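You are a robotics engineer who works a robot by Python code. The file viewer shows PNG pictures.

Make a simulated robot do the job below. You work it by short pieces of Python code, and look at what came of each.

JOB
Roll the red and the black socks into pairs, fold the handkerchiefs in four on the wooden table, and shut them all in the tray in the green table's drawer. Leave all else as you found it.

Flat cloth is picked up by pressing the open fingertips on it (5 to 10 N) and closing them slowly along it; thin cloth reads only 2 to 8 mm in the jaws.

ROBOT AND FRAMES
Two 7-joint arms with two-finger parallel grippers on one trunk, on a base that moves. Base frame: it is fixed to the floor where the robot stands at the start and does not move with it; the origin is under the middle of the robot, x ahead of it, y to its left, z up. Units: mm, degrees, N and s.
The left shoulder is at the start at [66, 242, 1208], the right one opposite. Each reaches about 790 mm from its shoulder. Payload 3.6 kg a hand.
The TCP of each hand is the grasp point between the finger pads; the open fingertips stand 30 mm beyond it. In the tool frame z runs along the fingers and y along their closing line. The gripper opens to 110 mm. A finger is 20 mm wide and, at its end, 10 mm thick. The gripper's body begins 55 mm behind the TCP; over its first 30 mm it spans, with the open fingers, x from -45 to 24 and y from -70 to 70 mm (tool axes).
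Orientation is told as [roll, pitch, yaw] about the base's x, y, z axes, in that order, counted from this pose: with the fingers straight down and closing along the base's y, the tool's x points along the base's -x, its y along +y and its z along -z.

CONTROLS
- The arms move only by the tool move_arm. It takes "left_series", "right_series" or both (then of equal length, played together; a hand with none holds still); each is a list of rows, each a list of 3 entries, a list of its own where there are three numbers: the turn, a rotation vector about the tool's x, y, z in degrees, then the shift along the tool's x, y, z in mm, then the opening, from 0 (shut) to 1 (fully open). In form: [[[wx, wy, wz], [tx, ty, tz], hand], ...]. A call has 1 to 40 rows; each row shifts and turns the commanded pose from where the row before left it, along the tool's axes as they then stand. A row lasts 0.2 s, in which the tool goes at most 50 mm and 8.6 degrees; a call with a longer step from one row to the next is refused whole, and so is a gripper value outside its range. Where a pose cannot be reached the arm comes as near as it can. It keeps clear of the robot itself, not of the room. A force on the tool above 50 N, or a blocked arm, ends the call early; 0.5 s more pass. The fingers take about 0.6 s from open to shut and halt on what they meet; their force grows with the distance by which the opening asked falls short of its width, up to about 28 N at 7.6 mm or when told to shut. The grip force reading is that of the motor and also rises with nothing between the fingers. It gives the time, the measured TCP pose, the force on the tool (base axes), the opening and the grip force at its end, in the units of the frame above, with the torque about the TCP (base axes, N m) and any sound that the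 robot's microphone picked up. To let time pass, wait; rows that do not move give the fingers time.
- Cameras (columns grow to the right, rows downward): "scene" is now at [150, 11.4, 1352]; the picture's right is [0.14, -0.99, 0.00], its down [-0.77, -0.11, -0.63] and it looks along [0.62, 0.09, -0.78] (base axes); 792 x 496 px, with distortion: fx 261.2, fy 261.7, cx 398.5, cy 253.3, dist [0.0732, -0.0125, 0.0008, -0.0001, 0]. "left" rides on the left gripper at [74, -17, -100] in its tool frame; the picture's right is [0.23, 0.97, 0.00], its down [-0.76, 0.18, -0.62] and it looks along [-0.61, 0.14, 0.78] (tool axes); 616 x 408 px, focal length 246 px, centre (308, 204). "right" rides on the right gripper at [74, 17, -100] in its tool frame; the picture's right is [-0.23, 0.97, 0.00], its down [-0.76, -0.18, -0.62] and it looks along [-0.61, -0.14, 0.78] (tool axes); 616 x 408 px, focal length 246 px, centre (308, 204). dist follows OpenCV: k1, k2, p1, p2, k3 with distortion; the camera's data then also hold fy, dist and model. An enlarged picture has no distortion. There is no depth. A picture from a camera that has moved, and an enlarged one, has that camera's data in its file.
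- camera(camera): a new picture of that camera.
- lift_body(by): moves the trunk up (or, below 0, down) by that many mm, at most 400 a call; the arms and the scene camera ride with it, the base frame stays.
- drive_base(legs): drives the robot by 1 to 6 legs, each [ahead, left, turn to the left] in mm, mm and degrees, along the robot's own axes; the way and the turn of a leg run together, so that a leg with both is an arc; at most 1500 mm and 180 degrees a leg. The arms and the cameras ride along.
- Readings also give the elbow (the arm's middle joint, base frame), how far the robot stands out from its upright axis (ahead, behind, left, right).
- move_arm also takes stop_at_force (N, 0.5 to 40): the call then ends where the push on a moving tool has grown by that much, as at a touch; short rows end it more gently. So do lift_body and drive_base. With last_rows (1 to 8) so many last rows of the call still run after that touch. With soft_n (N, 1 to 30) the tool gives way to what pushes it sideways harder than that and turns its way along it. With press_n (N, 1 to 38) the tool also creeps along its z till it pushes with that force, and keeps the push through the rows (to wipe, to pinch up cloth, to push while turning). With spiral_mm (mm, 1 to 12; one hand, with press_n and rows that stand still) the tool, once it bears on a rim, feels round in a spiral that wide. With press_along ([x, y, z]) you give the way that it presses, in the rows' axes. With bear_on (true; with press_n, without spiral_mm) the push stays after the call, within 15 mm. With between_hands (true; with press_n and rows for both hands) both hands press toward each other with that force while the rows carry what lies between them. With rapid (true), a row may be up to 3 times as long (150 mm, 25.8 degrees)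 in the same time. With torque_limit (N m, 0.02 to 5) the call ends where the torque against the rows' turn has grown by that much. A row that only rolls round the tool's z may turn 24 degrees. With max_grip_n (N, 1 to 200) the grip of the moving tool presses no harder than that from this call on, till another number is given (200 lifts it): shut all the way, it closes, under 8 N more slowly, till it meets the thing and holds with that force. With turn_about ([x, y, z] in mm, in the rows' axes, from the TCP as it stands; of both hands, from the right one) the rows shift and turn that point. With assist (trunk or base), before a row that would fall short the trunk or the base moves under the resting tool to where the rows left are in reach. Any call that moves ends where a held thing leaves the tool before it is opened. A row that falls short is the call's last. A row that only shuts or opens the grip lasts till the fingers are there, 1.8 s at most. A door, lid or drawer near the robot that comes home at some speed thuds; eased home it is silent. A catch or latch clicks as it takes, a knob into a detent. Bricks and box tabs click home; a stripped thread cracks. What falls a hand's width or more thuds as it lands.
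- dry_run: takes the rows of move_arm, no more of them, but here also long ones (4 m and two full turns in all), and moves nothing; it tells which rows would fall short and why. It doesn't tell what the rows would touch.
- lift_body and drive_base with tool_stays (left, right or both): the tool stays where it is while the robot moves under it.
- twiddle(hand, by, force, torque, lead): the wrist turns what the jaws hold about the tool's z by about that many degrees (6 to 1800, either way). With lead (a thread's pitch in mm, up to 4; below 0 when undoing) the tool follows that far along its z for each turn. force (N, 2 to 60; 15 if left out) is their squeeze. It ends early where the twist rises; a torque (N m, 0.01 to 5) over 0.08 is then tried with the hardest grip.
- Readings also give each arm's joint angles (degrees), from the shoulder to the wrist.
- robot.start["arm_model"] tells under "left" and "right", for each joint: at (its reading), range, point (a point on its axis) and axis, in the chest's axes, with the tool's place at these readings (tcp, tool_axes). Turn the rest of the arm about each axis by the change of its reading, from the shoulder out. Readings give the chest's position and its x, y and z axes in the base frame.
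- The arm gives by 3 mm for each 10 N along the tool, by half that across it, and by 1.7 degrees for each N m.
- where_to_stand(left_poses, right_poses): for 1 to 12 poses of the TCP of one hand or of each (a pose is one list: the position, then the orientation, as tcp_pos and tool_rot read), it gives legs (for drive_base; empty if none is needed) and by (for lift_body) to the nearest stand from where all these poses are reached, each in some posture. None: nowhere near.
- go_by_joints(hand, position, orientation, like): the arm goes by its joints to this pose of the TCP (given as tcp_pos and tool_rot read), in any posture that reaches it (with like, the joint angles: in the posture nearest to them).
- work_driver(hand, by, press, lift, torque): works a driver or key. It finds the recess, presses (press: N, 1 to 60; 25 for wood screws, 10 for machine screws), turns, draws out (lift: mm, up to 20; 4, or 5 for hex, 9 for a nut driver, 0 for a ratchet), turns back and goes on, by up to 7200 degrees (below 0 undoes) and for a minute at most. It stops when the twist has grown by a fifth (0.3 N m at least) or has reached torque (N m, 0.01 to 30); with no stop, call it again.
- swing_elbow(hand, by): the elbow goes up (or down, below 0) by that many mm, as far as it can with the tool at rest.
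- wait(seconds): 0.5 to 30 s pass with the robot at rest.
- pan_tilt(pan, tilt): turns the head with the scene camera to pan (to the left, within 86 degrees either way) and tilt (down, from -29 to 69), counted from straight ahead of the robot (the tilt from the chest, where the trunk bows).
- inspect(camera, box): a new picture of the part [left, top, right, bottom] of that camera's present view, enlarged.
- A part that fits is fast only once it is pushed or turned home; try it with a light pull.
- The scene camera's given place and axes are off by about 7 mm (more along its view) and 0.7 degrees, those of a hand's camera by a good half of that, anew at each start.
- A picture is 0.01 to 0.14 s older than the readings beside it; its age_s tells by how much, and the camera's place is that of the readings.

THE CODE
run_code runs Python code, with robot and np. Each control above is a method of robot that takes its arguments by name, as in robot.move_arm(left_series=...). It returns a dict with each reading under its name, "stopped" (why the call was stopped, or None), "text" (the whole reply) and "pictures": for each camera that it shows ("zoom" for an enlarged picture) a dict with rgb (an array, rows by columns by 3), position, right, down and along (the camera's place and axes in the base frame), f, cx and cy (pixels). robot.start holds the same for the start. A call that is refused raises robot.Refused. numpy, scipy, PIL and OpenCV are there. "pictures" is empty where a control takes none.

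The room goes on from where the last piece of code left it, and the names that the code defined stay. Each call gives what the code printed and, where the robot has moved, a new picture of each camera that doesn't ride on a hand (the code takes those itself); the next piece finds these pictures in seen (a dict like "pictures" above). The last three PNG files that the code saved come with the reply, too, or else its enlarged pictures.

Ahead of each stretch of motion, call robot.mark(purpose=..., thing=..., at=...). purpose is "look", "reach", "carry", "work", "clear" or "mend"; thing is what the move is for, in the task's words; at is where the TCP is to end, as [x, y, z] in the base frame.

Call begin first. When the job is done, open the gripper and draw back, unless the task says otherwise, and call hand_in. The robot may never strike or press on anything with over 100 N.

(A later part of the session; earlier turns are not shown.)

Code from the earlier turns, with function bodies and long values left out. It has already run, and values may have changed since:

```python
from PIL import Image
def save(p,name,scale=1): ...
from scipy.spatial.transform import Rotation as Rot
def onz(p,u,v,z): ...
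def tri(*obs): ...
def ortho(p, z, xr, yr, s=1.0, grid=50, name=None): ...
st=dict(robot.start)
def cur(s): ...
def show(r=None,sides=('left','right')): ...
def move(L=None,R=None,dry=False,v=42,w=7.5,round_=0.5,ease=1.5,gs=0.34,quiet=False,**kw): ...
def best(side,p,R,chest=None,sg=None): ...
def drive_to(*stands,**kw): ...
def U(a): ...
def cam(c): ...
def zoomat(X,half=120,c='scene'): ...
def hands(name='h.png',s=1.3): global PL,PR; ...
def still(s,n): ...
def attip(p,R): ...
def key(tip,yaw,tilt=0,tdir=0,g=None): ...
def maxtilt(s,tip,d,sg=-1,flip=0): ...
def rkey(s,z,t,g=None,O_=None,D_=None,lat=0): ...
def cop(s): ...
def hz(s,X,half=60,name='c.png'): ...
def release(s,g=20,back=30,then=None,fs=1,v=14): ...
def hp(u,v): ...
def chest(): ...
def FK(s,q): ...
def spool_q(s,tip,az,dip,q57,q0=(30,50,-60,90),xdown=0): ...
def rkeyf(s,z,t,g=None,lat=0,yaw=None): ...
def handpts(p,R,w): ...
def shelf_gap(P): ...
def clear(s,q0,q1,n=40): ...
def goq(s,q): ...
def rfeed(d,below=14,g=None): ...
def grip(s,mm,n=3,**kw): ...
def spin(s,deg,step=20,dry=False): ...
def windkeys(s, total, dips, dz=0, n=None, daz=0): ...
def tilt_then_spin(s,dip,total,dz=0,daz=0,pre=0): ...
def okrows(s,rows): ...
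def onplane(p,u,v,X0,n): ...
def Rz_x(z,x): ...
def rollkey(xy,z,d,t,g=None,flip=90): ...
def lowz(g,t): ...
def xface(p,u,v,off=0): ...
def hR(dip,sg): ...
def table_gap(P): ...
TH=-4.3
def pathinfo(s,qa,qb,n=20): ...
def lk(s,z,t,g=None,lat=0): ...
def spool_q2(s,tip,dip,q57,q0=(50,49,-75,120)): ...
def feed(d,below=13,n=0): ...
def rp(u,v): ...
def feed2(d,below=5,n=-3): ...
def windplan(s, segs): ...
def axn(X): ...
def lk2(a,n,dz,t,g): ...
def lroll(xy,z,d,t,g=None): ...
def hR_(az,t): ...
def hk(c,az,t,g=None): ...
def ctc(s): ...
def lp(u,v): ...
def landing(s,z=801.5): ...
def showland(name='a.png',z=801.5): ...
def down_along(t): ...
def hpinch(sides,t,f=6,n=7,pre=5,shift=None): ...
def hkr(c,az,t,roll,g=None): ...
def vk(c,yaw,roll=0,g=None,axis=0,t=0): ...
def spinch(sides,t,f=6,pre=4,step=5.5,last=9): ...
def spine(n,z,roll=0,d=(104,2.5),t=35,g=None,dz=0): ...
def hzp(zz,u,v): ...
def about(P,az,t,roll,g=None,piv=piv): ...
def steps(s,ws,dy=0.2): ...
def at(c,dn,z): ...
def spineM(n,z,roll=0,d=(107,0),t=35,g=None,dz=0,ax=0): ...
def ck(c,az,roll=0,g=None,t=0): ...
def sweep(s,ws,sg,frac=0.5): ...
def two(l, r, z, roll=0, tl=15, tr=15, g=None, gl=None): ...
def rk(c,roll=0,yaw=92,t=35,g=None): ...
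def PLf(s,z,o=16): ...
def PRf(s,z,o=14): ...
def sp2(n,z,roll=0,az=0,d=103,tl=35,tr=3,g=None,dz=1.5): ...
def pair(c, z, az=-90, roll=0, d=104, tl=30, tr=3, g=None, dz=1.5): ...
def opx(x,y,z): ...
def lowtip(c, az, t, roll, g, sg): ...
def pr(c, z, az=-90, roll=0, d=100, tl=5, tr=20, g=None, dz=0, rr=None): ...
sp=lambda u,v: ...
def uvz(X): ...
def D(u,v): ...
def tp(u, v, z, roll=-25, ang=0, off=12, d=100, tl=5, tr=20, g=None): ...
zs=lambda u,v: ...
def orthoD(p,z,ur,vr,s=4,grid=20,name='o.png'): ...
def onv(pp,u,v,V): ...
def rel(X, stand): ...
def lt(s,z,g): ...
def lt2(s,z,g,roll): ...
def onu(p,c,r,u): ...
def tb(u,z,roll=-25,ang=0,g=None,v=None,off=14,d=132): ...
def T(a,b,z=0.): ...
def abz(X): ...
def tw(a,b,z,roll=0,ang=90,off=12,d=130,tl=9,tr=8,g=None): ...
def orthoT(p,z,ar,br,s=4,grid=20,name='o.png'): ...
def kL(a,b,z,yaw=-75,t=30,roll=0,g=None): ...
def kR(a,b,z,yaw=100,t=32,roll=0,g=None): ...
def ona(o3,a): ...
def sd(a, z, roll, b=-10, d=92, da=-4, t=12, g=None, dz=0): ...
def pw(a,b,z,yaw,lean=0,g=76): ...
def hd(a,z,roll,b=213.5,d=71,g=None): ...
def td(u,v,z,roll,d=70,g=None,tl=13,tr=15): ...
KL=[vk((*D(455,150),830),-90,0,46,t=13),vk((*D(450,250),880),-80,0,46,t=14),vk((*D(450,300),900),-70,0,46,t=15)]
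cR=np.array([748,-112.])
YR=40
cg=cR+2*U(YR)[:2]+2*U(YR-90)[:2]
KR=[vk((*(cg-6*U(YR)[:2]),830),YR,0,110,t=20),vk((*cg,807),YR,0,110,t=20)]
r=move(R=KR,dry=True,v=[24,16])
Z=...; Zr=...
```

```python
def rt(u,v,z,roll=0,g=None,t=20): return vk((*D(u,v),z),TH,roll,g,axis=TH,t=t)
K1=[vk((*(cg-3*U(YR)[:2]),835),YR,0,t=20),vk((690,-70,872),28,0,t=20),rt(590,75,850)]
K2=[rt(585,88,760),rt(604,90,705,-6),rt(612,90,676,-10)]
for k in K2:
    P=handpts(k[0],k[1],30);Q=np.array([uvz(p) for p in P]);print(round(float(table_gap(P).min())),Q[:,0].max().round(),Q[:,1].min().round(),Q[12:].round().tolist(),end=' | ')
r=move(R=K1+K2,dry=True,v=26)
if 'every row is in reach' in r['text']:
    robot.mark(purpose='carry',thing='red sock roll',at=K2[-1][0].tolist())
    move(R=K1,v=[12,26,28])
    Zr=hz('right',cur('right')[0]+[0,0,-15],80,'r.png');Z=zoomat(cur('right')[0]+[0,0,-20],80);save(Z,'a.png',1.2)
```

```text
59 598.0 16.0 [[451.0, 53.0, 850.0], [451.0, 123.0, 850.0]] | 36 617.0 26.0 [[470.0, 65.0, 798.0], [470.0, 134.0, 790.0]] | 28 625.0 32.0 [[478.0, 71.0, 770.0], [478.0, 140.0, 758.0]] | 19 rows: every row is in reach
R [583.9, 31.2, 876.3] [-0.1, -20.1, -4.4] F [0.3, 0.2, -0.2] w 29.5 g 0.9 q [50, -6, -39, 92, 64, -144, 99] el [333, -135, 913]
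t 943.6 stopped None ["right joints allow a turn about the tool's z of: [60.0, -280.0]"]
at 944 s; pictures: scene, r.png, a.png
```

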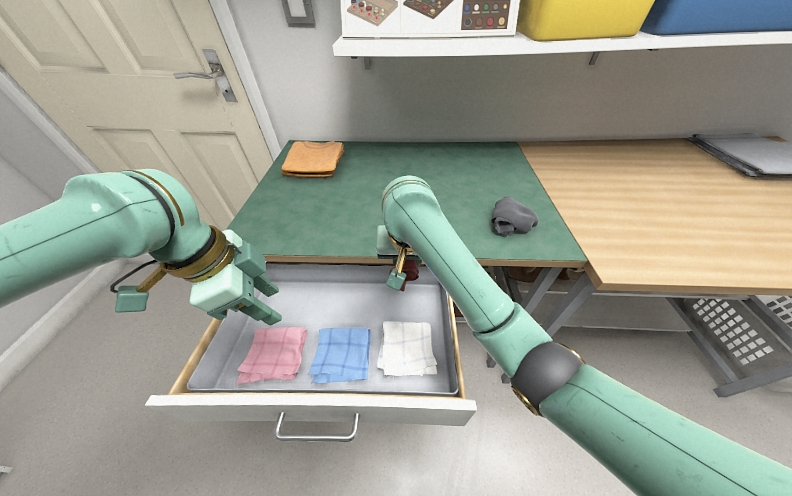

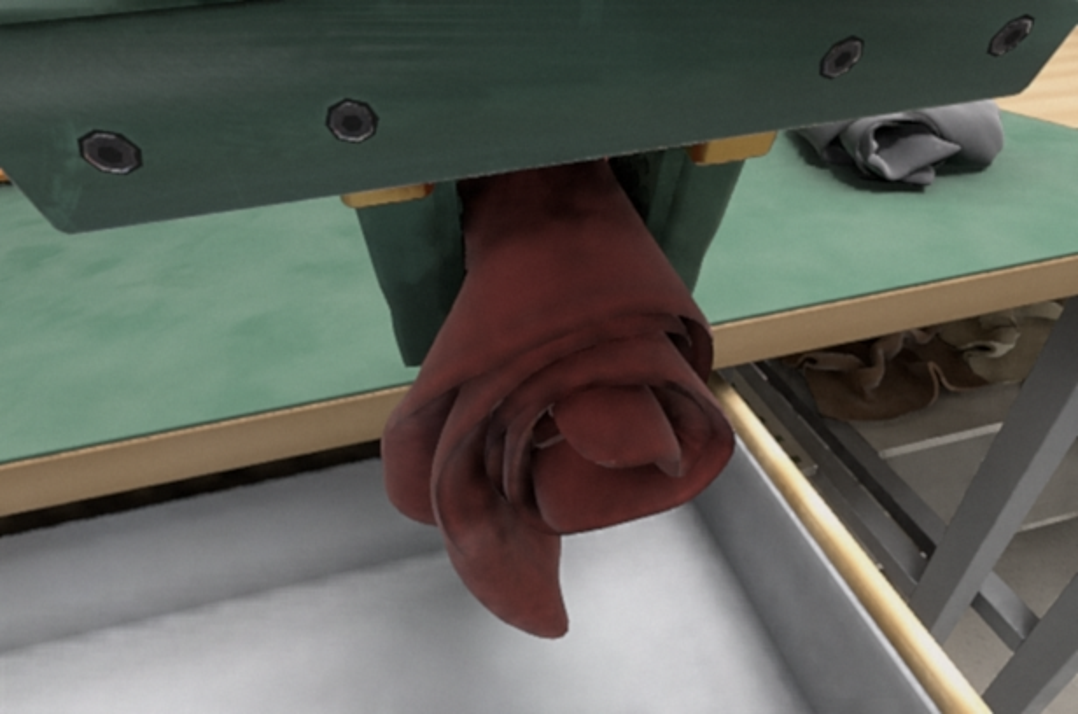

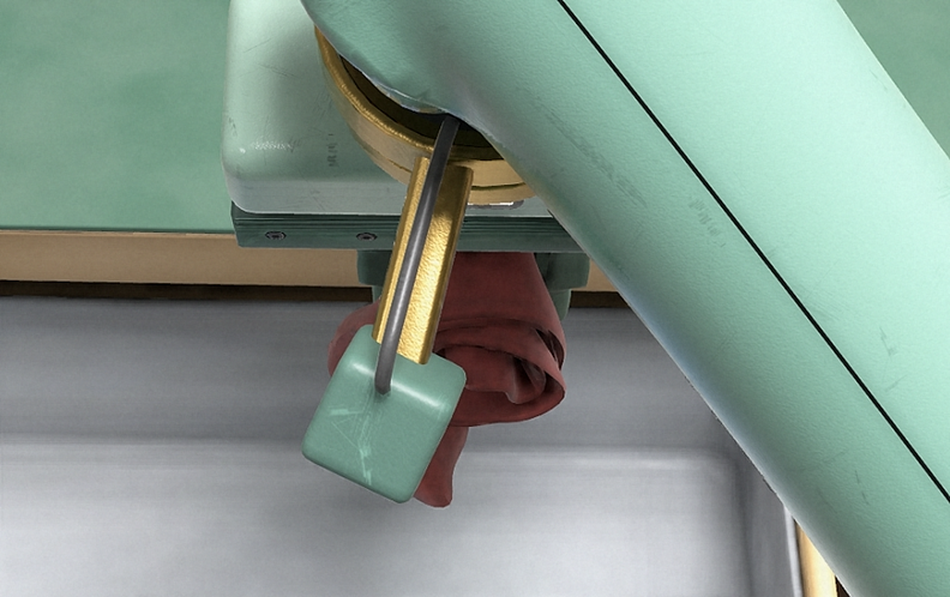

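```python
show(); print(uvz(ctc('right')))
S=cam('scene'); save(S,'s.png',1.6)
hands('h.png')
zz=zoomat((*D(580,90),760),160,'scene'); save(zz,'z.png',1.4)
```

```text
L [469.3, 272.2, 929.3] [-0.1, -14.7, -70.0] F [0.1, 0.0, -0.6] w 47.0 g 0.0 q [67, 62, -56, 130, 115, -106, 30] el [312, 564, 1057]
R [583.9, 31.2, 876.3] [-0.1, -20.1, -4.4] F [0.3, 0.2, -0.2] w 29.5 g 0.9 q [50, -6, -39, 92, 64, -144, 99] el [333, -135, 913]
t 943.6 stopped None ["right joints allow a turn about the tool's z of: [60.0, -280.0]"]
[580.8  74.8 844.7]
at 944 s; pictures: s.png, h.png, z.png
```

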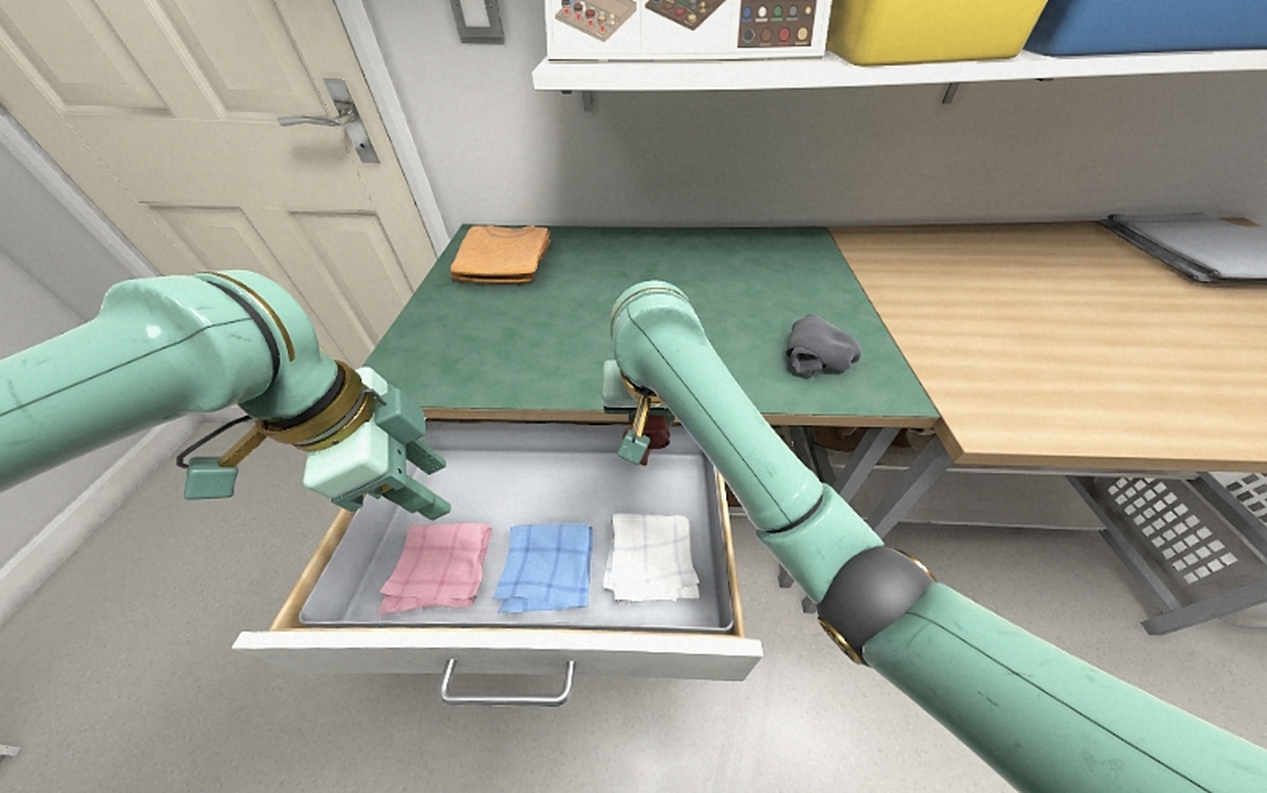

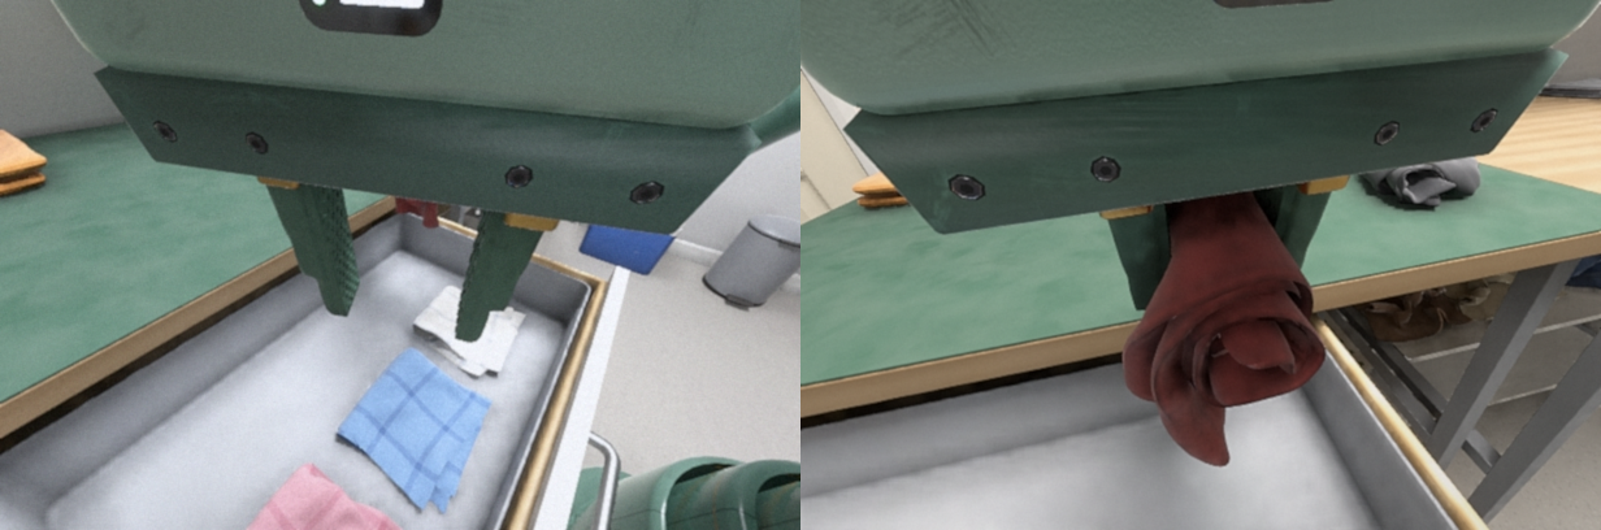

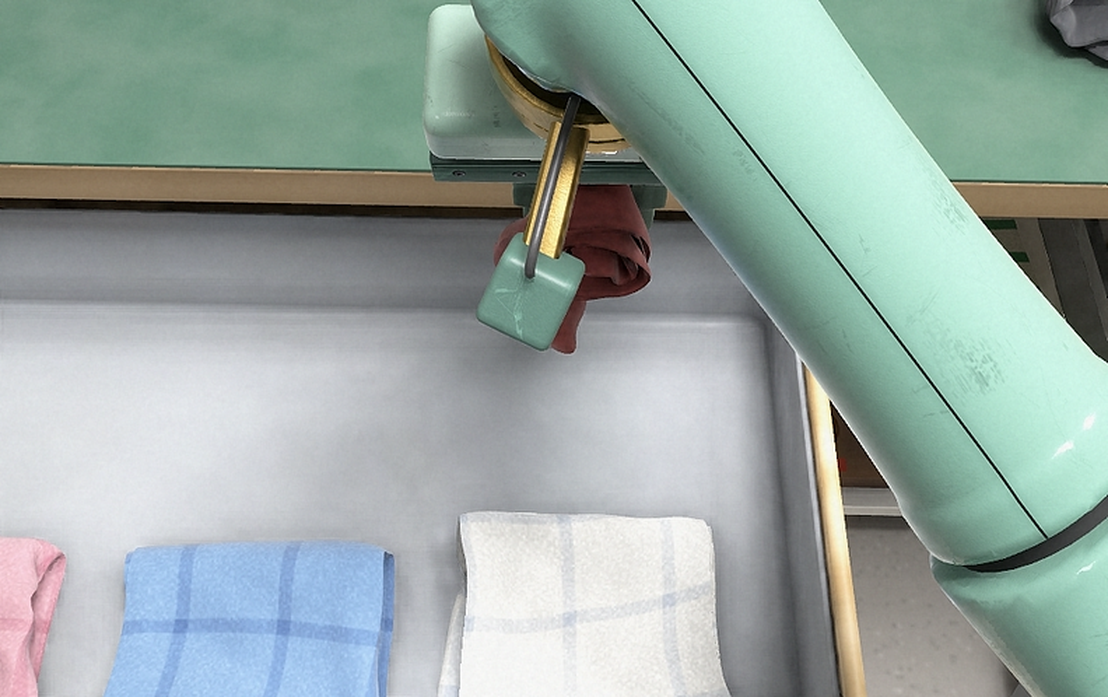

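```python
K2=[rt(585,64,765),rt(603,62,718,-4)]
r=move(R=K2,dry=True)
if 'every row is in reach' in r['text']:
    robot.mark(purpose='carry',thing='red pair of socks',at=[float(x) for x in rt(612,95,676,-10)[0]])
    move(R=K2,v=30)
    hands('h.png')
    zz=zoomat((*D(590,70),700),130,'scene'); save(zz,'z.png',1.2)
```

```text
5 rows: every row is in reach
R [596.4, 19.5, 746.1] [-4.5, -20.3, -2.8] F [0.4, 0.1, 0.4] w 29.5 g 0.9 q [49, 0, -52, 76, 46, -109, 85] el [325, -165, 901]
t 945.9 stopped None ["right joints allow a turn about the tool's z of: [100.0, -270.0]"]
at 946 s; pictures: scene, h.png, z.png
```

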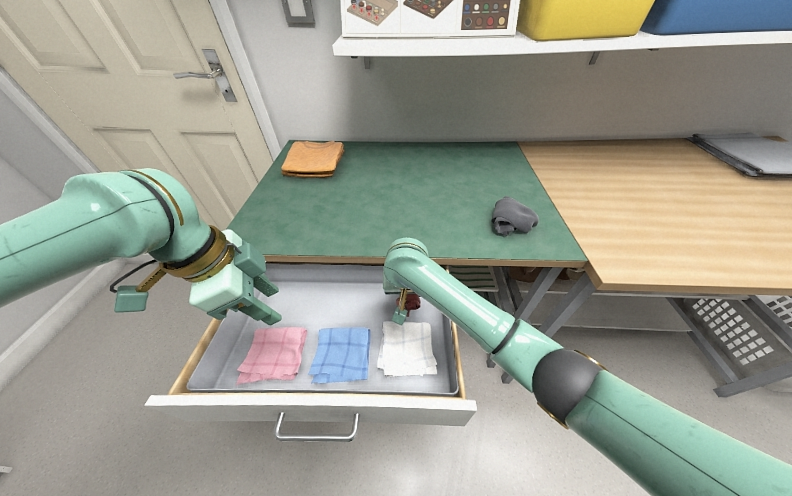

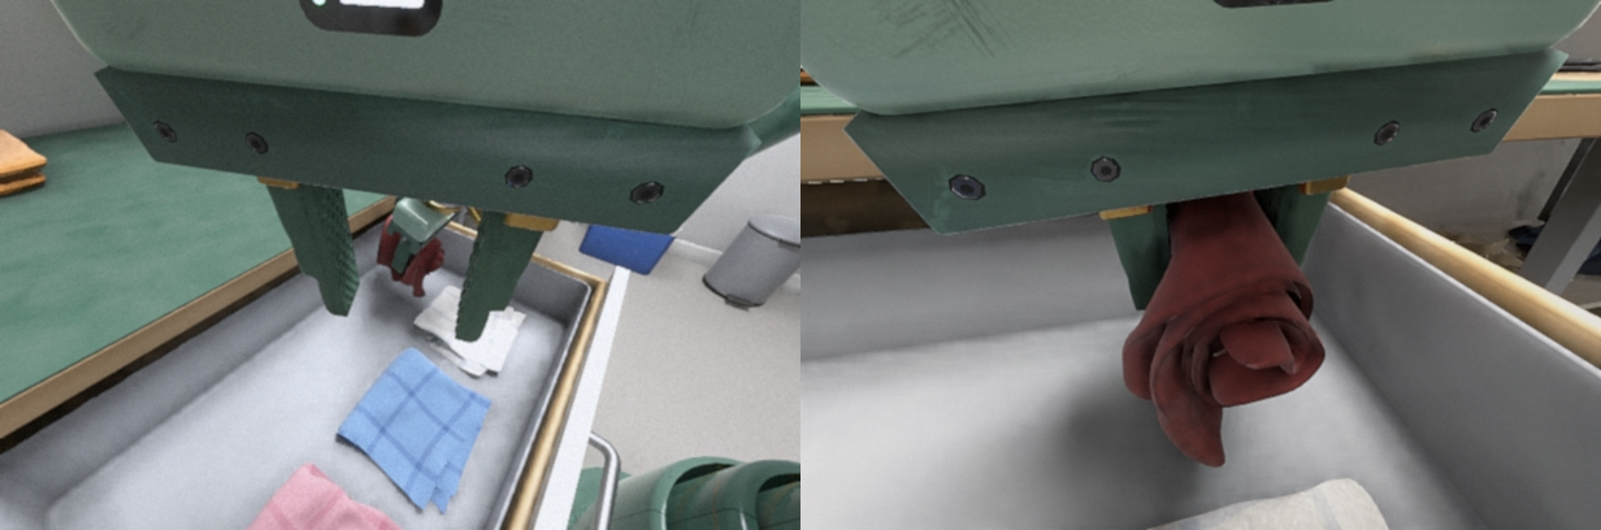

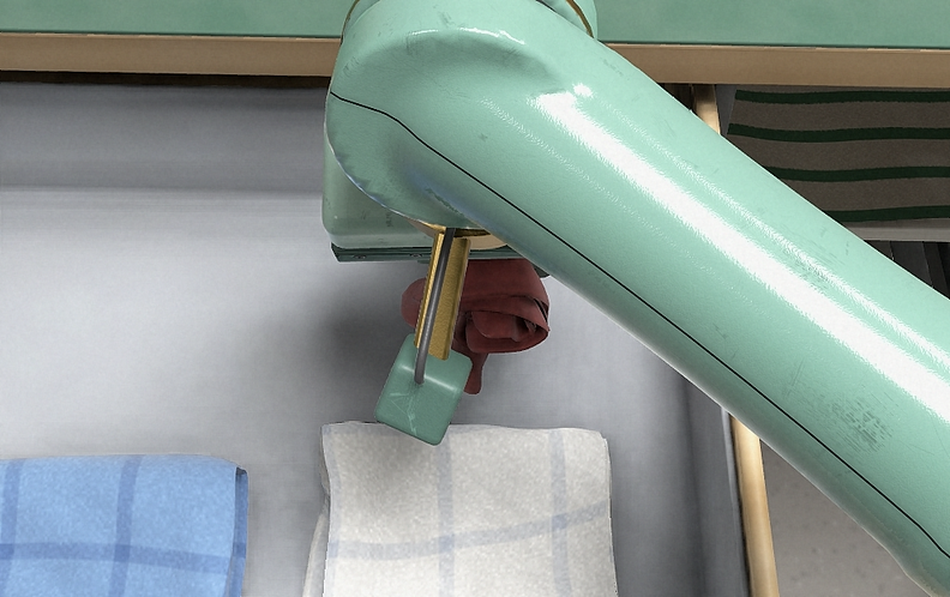

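```python
K2=[rt(608,66,700,-6),rt(613,98,677,-10)]
r=move(R=K2,dry=True,v=14)
if 'every row is in reach' in r['text']:
    move(R=K2,v=14,stop_at_force=5)
    hands('h.png')
    zz=zoomat((*D(600,90),690),110,'left'); Image.fromarray(zz['rgb'][::-1,::-1]).resize((1078,714)).save('c.png')
    zz=zoomat((*D(590,90),700),130,'scene'); save(zz,'z.png',1.2)
```

```text
6 rows: every row is in reach
R [607.8, 57.8, 705.2] [-10.5, -19.4, -0.8] F [0.4, -0.2, 0.1] w 29.5 g 1.1 q [54, -10, -58, 52, 39, -98, 82] el [340, -106, 926]
t 949.0 stopped None ["right joints allow a turn about the tool's z of: [100.0, -270.0]"]
at 949 s; pictures: scene, h.png, c.png, z.png
```

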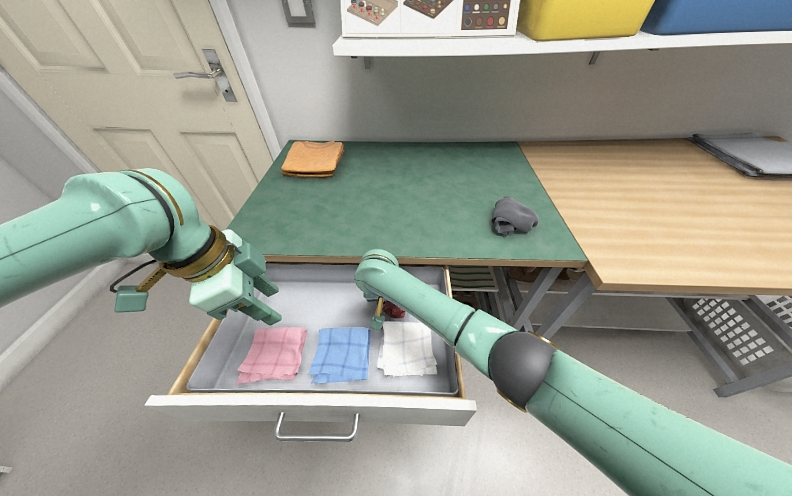

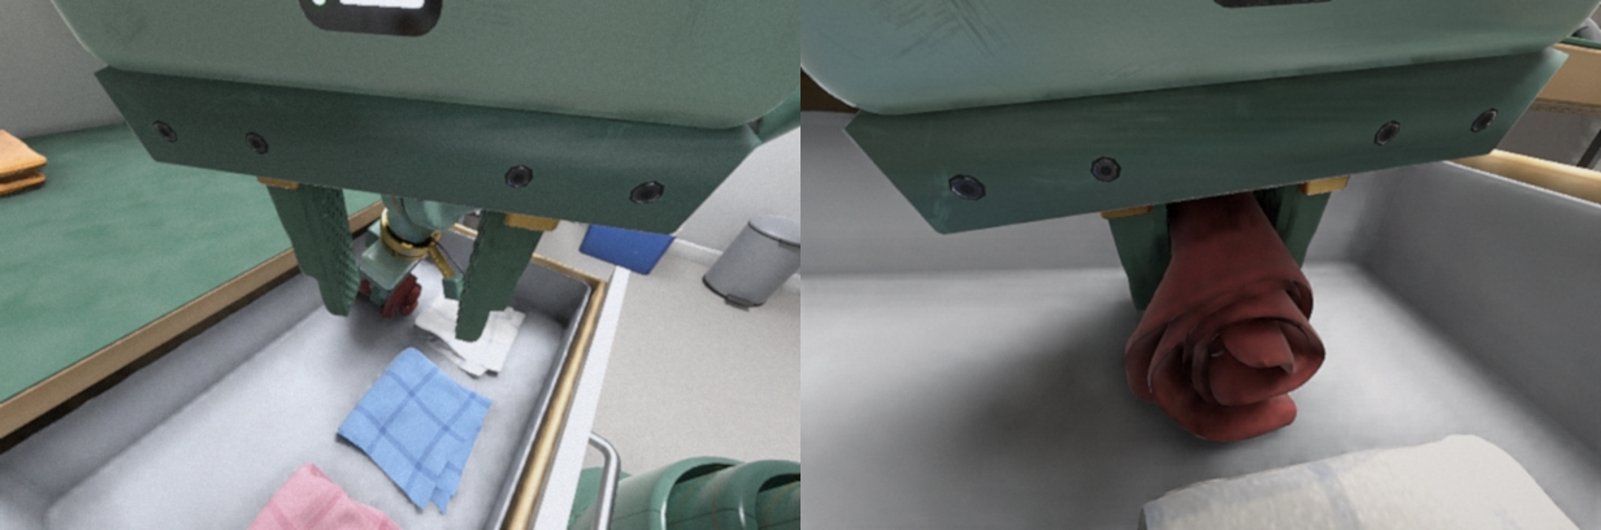

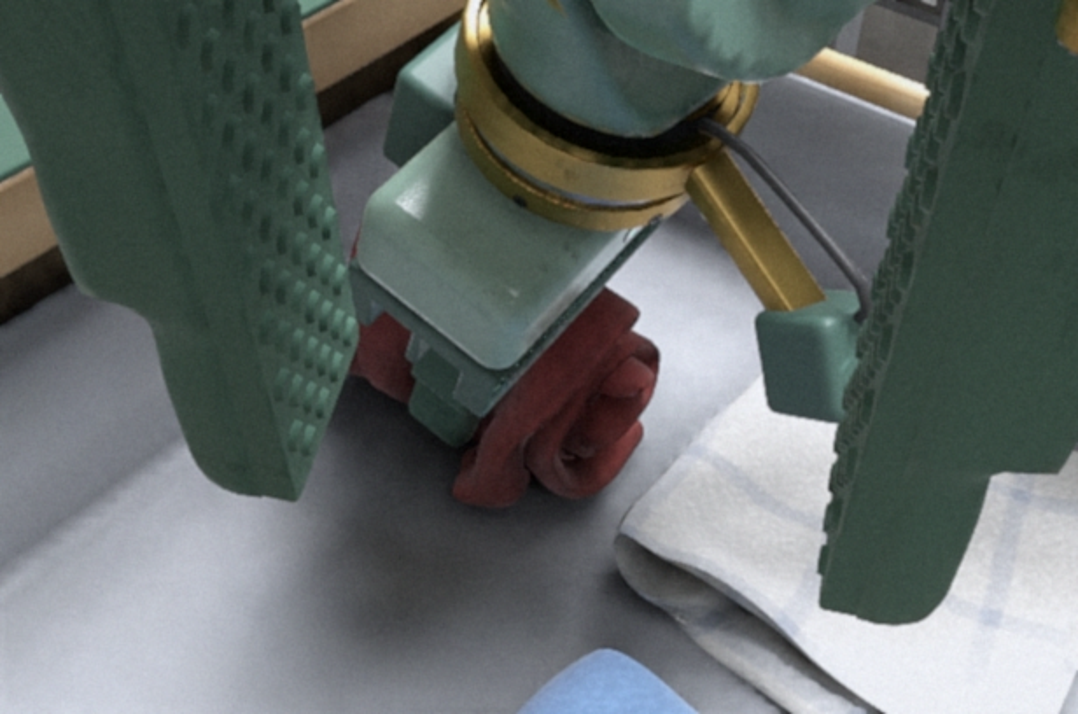

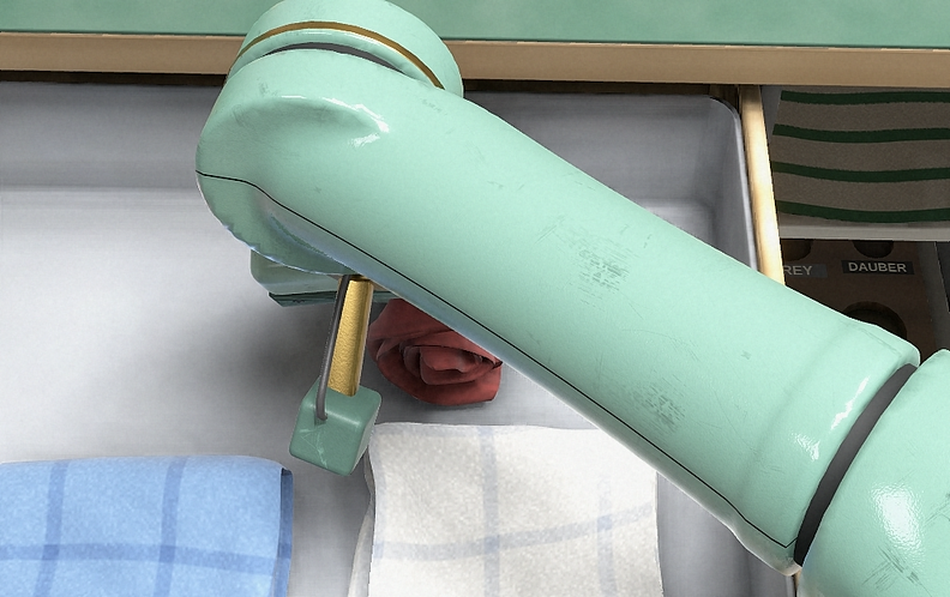

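```python
K3=[rt(613,101,675,-13,34),rt(613,101,677,-10,56),rt(613,100,680,-6,80)]
r=move(R=K3,dry=True,v=14,gs=0.07,w=3)
if 'every row is in reach' in r['text']:
    robot.mark(purpose='clear',thing='red pair of socks',at=[float(x) for x in rt(585,98,800,0)[0]])
    move(R=K3,v=14,gs=0.07,w=3)
    hands('h.png')
    zz=zoomat((*D(600,90),690),110,'left'); Image.fromarray(zz['rgb'][::-1,::-1]).resize((1078,714)).save('c.png')
```

```text
9 rows: every row is in reach
R [609.4, 57.1, 708.1] [-6.5, -19.9, -1.7] F [0.0, 0.2, 0.1] w 77.5 g 0.0 q [53, -8, -57, 56, 40, -96, 81] el [338, -118, 920]
t 951.9 stopped None ["right joints allow a turn about the tool's z of: [100.0, -270.0]"]
at 952 s; pictures: scene, h.png, c.png
```

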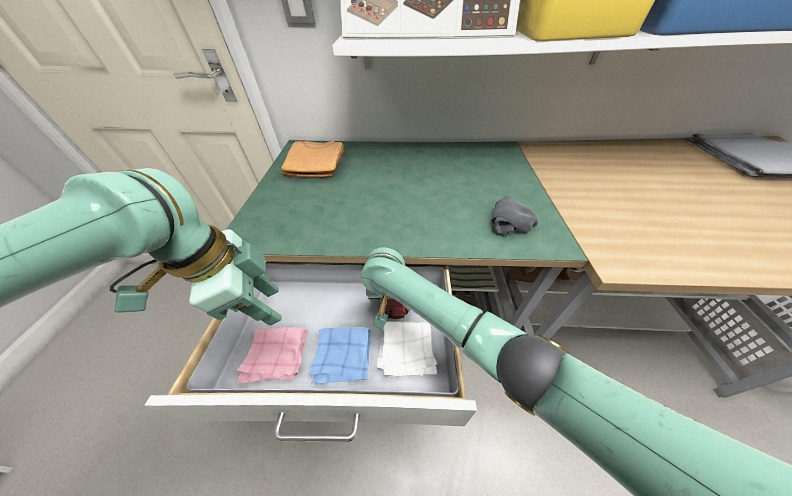

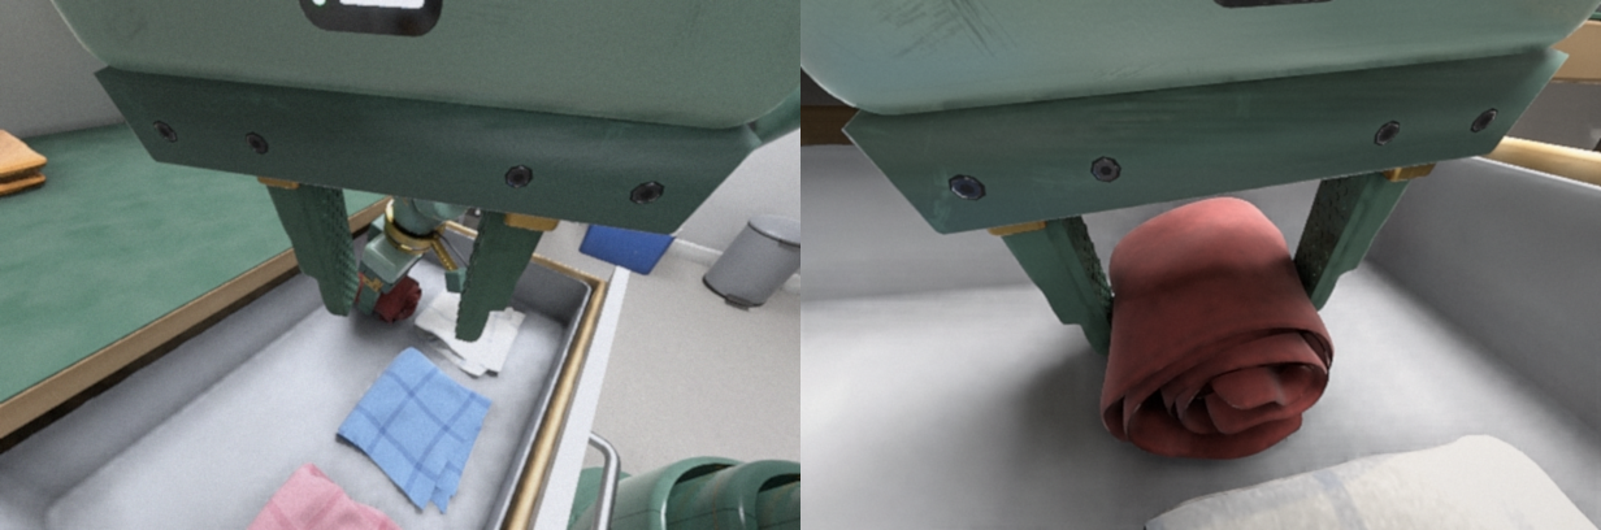

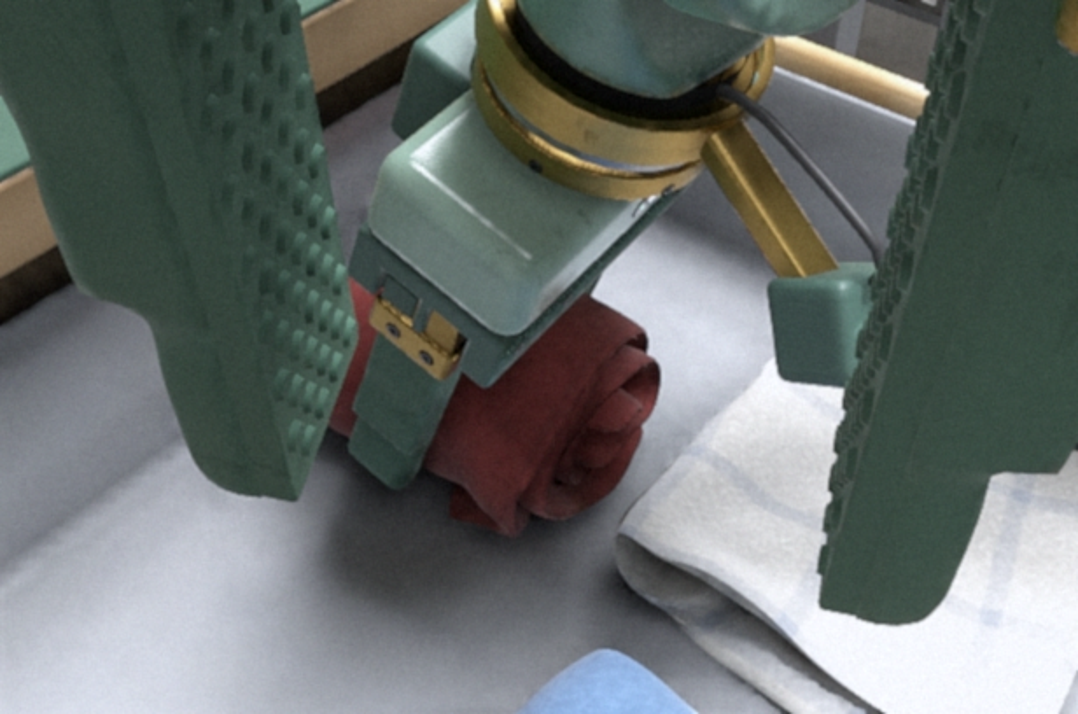

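```python
zz=zoomat((780,-268,820),100,'scene')
im=(np.clip((zz['rgb']/255.)**0.6,0,1)*255).astype(np.uint8); Image.fromarray(im).resize((1188,744),Image.LANCZOS).save('z.png')
ZB0=zz
ortho(zz,815,(680,880),(-380,-170),s=4,grid=20,name='o.png')
import linecache
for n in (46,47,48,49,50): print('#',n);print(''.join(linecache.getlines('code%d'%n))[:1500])
```

```text
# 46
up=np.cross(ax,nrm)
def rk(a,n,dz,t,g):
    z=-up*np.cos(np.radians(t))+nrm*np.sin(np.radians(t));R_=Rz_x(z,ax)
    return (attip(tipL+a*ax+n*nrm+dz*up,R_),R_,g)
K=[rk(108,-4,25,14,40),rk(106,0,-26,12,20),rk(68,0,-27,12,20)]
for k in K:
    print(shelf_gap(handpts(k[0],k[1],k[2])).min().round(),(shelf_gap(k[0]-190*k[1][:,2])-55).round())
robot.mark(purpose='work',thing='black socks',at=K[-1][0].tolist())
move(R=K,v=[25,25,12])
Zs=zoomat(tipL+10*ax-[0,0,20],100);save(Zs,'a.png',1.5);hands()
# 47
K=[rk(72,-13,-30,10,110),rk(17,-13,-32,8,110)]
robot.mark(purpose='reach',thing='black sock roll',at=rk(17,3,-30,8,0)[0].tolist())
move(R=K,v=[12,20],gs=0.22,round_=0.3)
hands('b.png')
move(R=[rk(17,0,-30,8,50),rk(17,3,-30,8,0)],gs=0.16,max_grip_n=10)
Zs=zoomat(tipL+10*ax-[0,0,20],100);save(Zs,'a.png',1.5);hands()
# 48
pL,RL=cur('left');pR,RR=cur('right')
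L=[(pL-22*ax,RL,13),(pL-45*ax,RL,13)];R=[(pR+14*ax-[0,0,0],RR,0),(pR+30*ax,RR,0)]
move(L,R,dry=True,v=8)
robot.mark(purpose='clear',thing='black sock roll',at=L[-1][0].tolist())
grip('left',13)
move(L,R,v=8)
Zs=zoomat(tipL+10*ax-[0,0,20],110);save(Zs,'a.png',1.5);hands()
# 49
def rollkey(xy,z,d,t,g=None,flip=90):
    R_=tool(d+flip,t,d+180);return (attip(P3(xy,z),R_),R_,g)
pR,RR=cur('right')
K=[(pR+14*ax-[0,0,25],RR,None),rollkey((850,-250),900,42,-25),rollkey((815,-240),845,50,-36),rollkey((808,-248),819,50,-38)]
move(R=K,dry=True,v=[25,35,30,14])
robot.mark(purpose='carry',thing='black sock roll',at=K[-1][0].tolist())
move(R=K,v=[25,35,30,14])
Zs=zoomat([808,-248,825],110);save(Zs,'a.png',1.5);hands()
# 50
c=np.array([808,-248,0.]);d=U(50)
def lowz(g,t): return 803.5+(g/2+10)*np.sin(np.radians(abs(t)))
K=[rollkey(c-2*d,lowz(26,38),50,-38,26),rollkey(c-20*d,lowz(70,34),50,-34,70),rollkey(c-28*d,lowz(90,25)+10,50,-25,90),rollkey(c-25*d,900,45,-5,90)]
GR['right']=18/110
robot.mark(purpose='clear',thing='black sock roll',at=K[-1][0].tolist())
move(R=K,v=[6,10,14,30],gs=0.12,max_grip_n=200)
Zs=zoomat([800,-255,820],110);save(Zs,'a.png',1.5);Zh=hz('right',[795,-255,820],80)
at 952 s; pictures: z.png, o.png
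```

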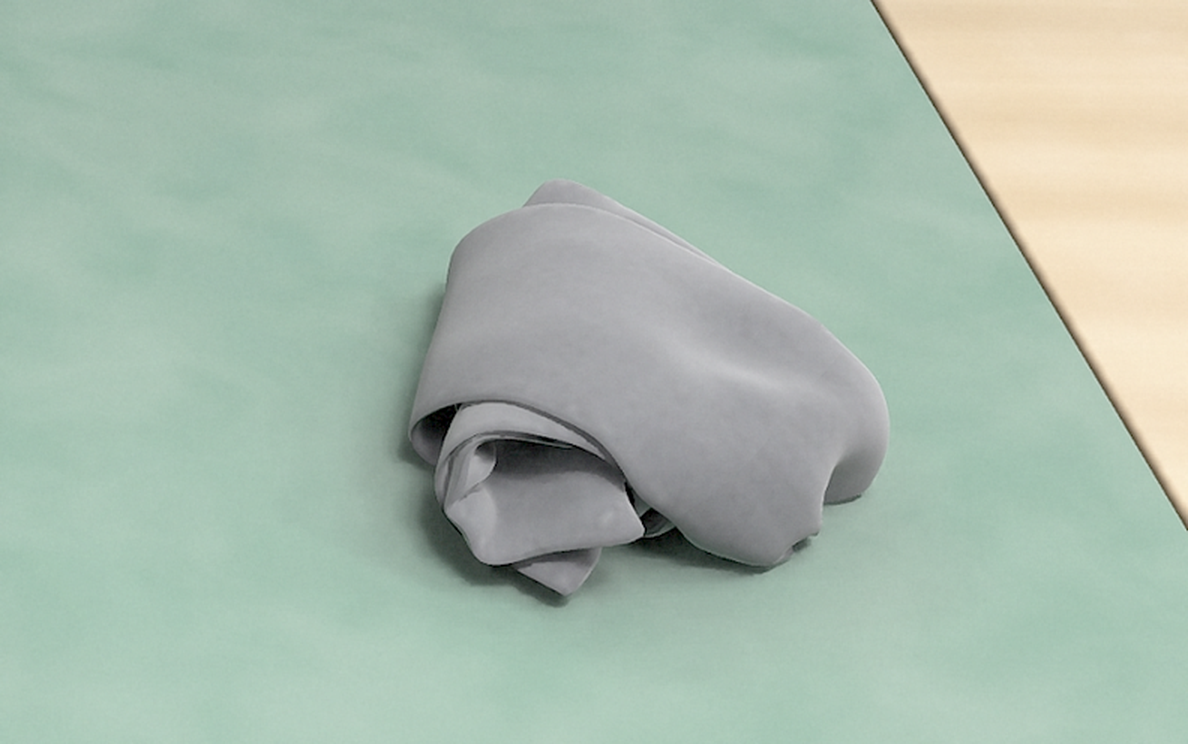

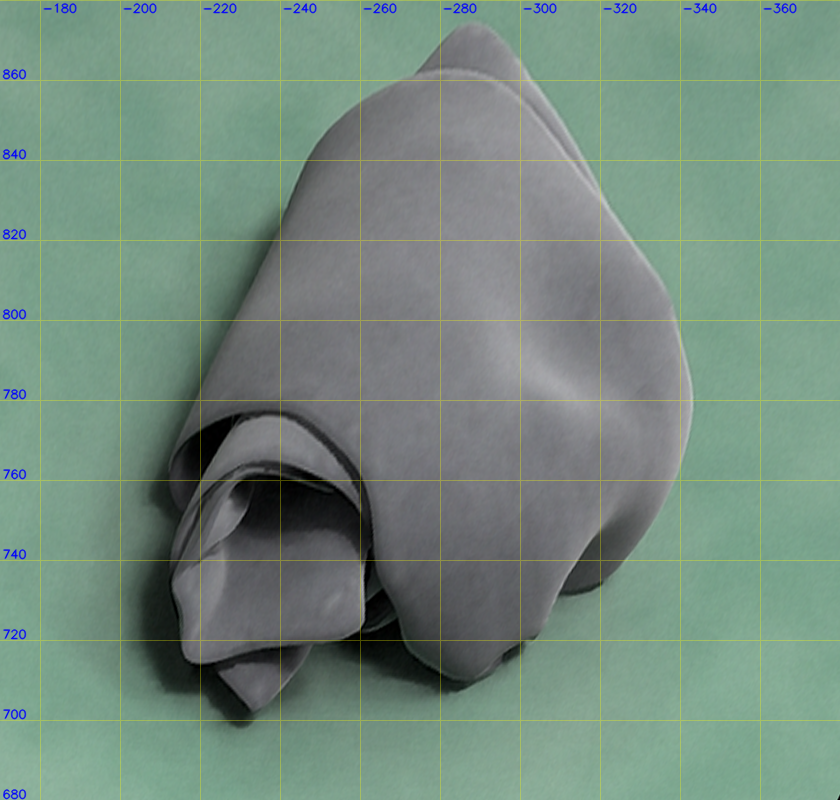

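```python
def chest_at(X,Y,H,dz=0):
    x,y,h=st['robot x, y, heading'];cp=np.array(st['chest position']);C=np.array(st['chest axes']).T
    Rz=Rot.from_euler('z',H-h,degrees=True).as_matrix()
    return Rz@(cp-[x,y,0])+[X,Y,dz],Rz@C
def back(k,stand):
    x,y,h=st['robot x, y, heading'];Rz=Rot.from_euler('z',h-stand[2],degrees=True).as_matrix()
    return (Rz@(k[0]-[stand[0],stand[1],0])+[x,y,0],Rz@k[1],k[2])
aB=-28;a_=U(aB);d_=U(aB+90);c0=np.array([785,-265,0.])
def B(s,d,z): return c0+s*a_+d*d_+[0,0,z]
def stopk(s,d,z,g=0,t=35,ro=12): return vk(B(s,d,z),aB+90,ro,g,axis=aB+90,t=t)
print(stopk(60,0,810)[1][:,2]@a_)
for stand in [(215,-400,8),(215,-390,0),(230,-400,15),(200,-380,10)]:
    ch=chest_at(*stand);print(stand)
    for s,k in [('left',vk(B(-90,0,810),aB,0,20,t=20)),('left',vk(B(-50,0,810),aB,0,20,t=20)),('left',vk(B(0,0,806),aB,0,20,t=20)),('right',stopk(62,5,812)),('right',stopk(62,5,812,t=45))]:
        b=best(s,k[0],k[1],ch,-1);print('  ',s,None if b is None else (b[0].round(),round(b[1]),b[2].round()))
```

```text
-0.1703112865649485
(215, -400, 8)
   left (array([ 65.,  36., -67., 109.,  82., -97.,  59.]), 35, array([462.,  40., 987.]))
   left (array([ 67.,  29., -68., 100.,  82., -97.,  56.]), 44, array([486.,  12., 988.]))
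   left (array([ 73.,  22., -72.,  86.,  83., -90.,  50.]), 45, array([ 517.,  -22., 1005.]))
   right (array([ 76.,  13., -72.,  61.,  99., -65.,   6.]), 36, array([ 621., -631., 1014.]))
   right (array([ 70.,  18., -69.,  68.,  93., -53.,   2.]), 41, array([ 607., -659.,  988.]))
(215, -390, 0)
   left (array([ 68.,  48., -73., 117.,  81., -91.,  65.]), 27, array([ 494.,   63., 1017.]))
   left (array([ 66.,  40., -67., 108.,  82., -95.,  62.]), 36, array([511.,  32., 998.]))
   left (array([ 69.,  33., -68.,  96.,  82., -93.,  57.]), 48, array([538.,  -4., 998.]))
   right None
   right (array([ 82.,   6., -90.,  55., 115., -44., -12.]), 29, array([ 596., -638., 1034.]))
(230, -400, 15)
   left (array([  65.,   27.,  -68.,  105.,   82., -100.,   57.]), 39, array([451.,  28., 975.]))
   left (array([ 71.,  21., -72.,  96.,  82., -95.,  54.]), 44, array([480.,   7., 992.]))
   left (array([ 72.,  12., -71.,  81.,  81., -93.,  47.]), 35, array([504., -36., 994.]))
   right (array([ 71.,  27., -69.,  78.,  93., -65.,  17.]), 50, array([ 654., -658., 1002.]))
   right (array([ 67.,  32., -70.,  83.,  87., -50.,  13.]), 55, array([ 642., -685.,  990.]))
(200, -380, 10)
   left (array([ 66.,  28., -68., 103.,  82., -99.,  58.]), 41, array([457.,  35., 981.]))
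   left (array([ 72.,  23., -72.,  93.,  83., -93.,  54.]), 46, array([484.,  11., 999.]))
   left (array([ 74.,  14., -71.,  78.,  81., -91.,  47.]), 37, array([ 506.,  -33., 1003.]))
   right (array([ 75.,  18., -69.,  62., 100., -66.,   4.]), 41, array([ 612., -623., 1010.]))
   right (array([ 71.,  23., -70.,  69.,  98., -52.,  -1.]), 46, array([ 602., -653.,  996.]))
at 952 s; pictures: none, as the robot has not moved
```

```python
SB=(225,-400,13)
preR=back(stopk(20,-110,905,20),SB);preL=back(vk(B(-160,50,900),aB,0,20,t=20),SB)
print(preR[0],preL[0])
pL,RL=cur('left')
KR=[rt(604,99,735,-3,84),rt(575,90,850,0,70),preR];KL=[(pL,RL,47),(pL,RL,47),preL]
r=move(KL,KR,dry=True,v=[25,40,42])
if 'every row is in reach' in r['text']:
    robot.mark(purpose='clear',thing='red pair of socks',at=[float(x) for x in preR[0]])
    move(KL,KR,v=[25,40,42])
    zz=zoomat((*D(580,100),680),110,'scene'); save(zz,'z.png',1.4)
```

```text
[552.9 -63.7 929. ] [538.7 199.7 928.2]
14 rows: every row is in reach
L [538.8, 198.9, 928.4] [-0.1, -20.1, -45.0] F [-0.2, 0.0, -0.6] w 21.8 g 0.0 q [72, 45, -61, 120, 101, -107, 59] el [374, 499, 1033]
R [551.8, -64.4, 928.9] [14.4, -34.3, 37.0] F [0.4, 0.1, 0.6] w 19.5 g 0.1 q [42, 15, -18, 112, 97, -129, 43] el [296, -255, 893]
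t 955.6 stopped None ["left joints allow a turn about the tool's z of: [250.0, -110.0]", "right joints allow a turn about the tool's z of: [130.0, -220.0]"]
at 956 s; pictures: scene, z.png
```

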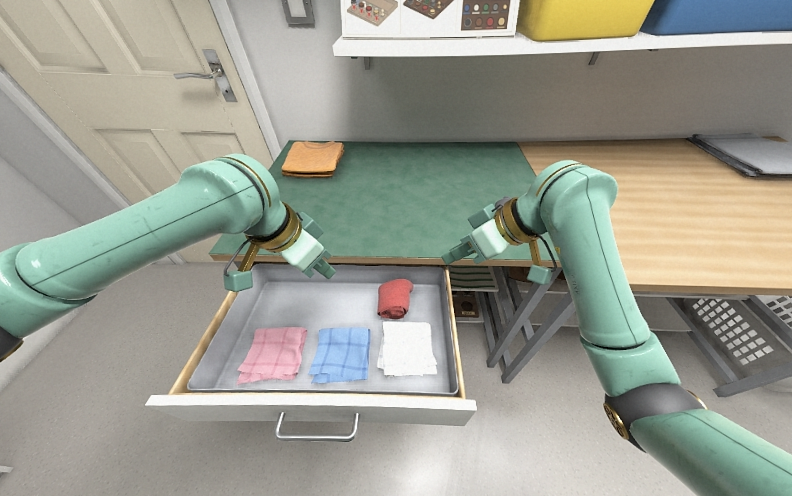

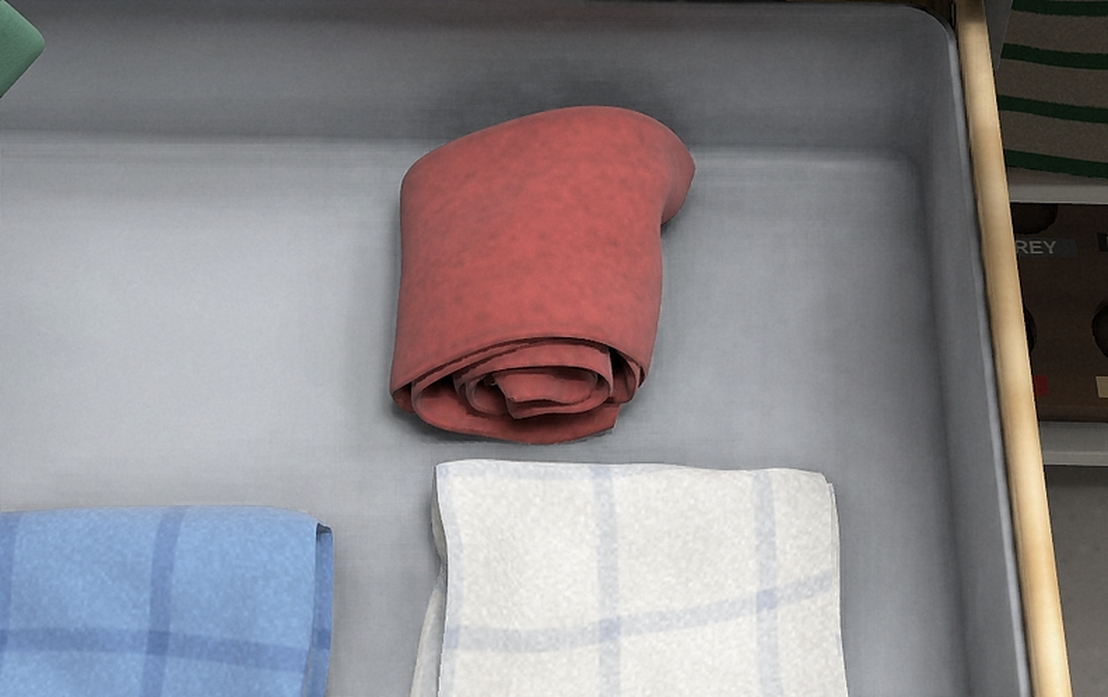

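```python
robot.mark(purpose='reach',thing='black pair of socks',at=[float(x) for x in vk(B(-160,50,900),aB,0,20,t=20)[0]])
drive_to((30,-290,3),SB)
ZB1=zoomat((780,-268,820),100,'scene')
def gam(p,name,flip=False,sz=(1188,744),g=0.6):
    im=(np.clip((p['rgb']/255.)**g,0,1)*255).astype(np.uint8)
    if flip: im=im[::-1,::-1]
    Image.fromarray(im).resize(sz,Image.LANCZOS).save(name)
gam(ZB1,'z.png')
ZL=zoomat((780,-268,820),90,'left');gam(ZL,'a.png',True,(1078,714))
ZR=zoomat((780,-268,820),90,'right');gam(ZR,'b.png',True,(1078,714))
```

```text
L [661.0, -135.8, 928.2] [0.0, -20.1, -28.3] F [0.1, -0.3, -0.8] w 21.8 g 0.0 q [72, 45, -60, 120, 101, -107, 59] el [416, 104, 1033]
R [749.3, -384.1, 928.3] [14.6, -34.3, 53.6] F [0.2, 0.0, 0.5] w 19.5 g 0.0 q [42, 15, -18, 112, 97, -129, 43] el [559, -641, 893]
t 960.8 stopped None []
[227.1, -398.8, 13.3] [291.2, -382.1, 1141.5]
at 961 s; pictures: scene, z.png, a.png, b.png
```

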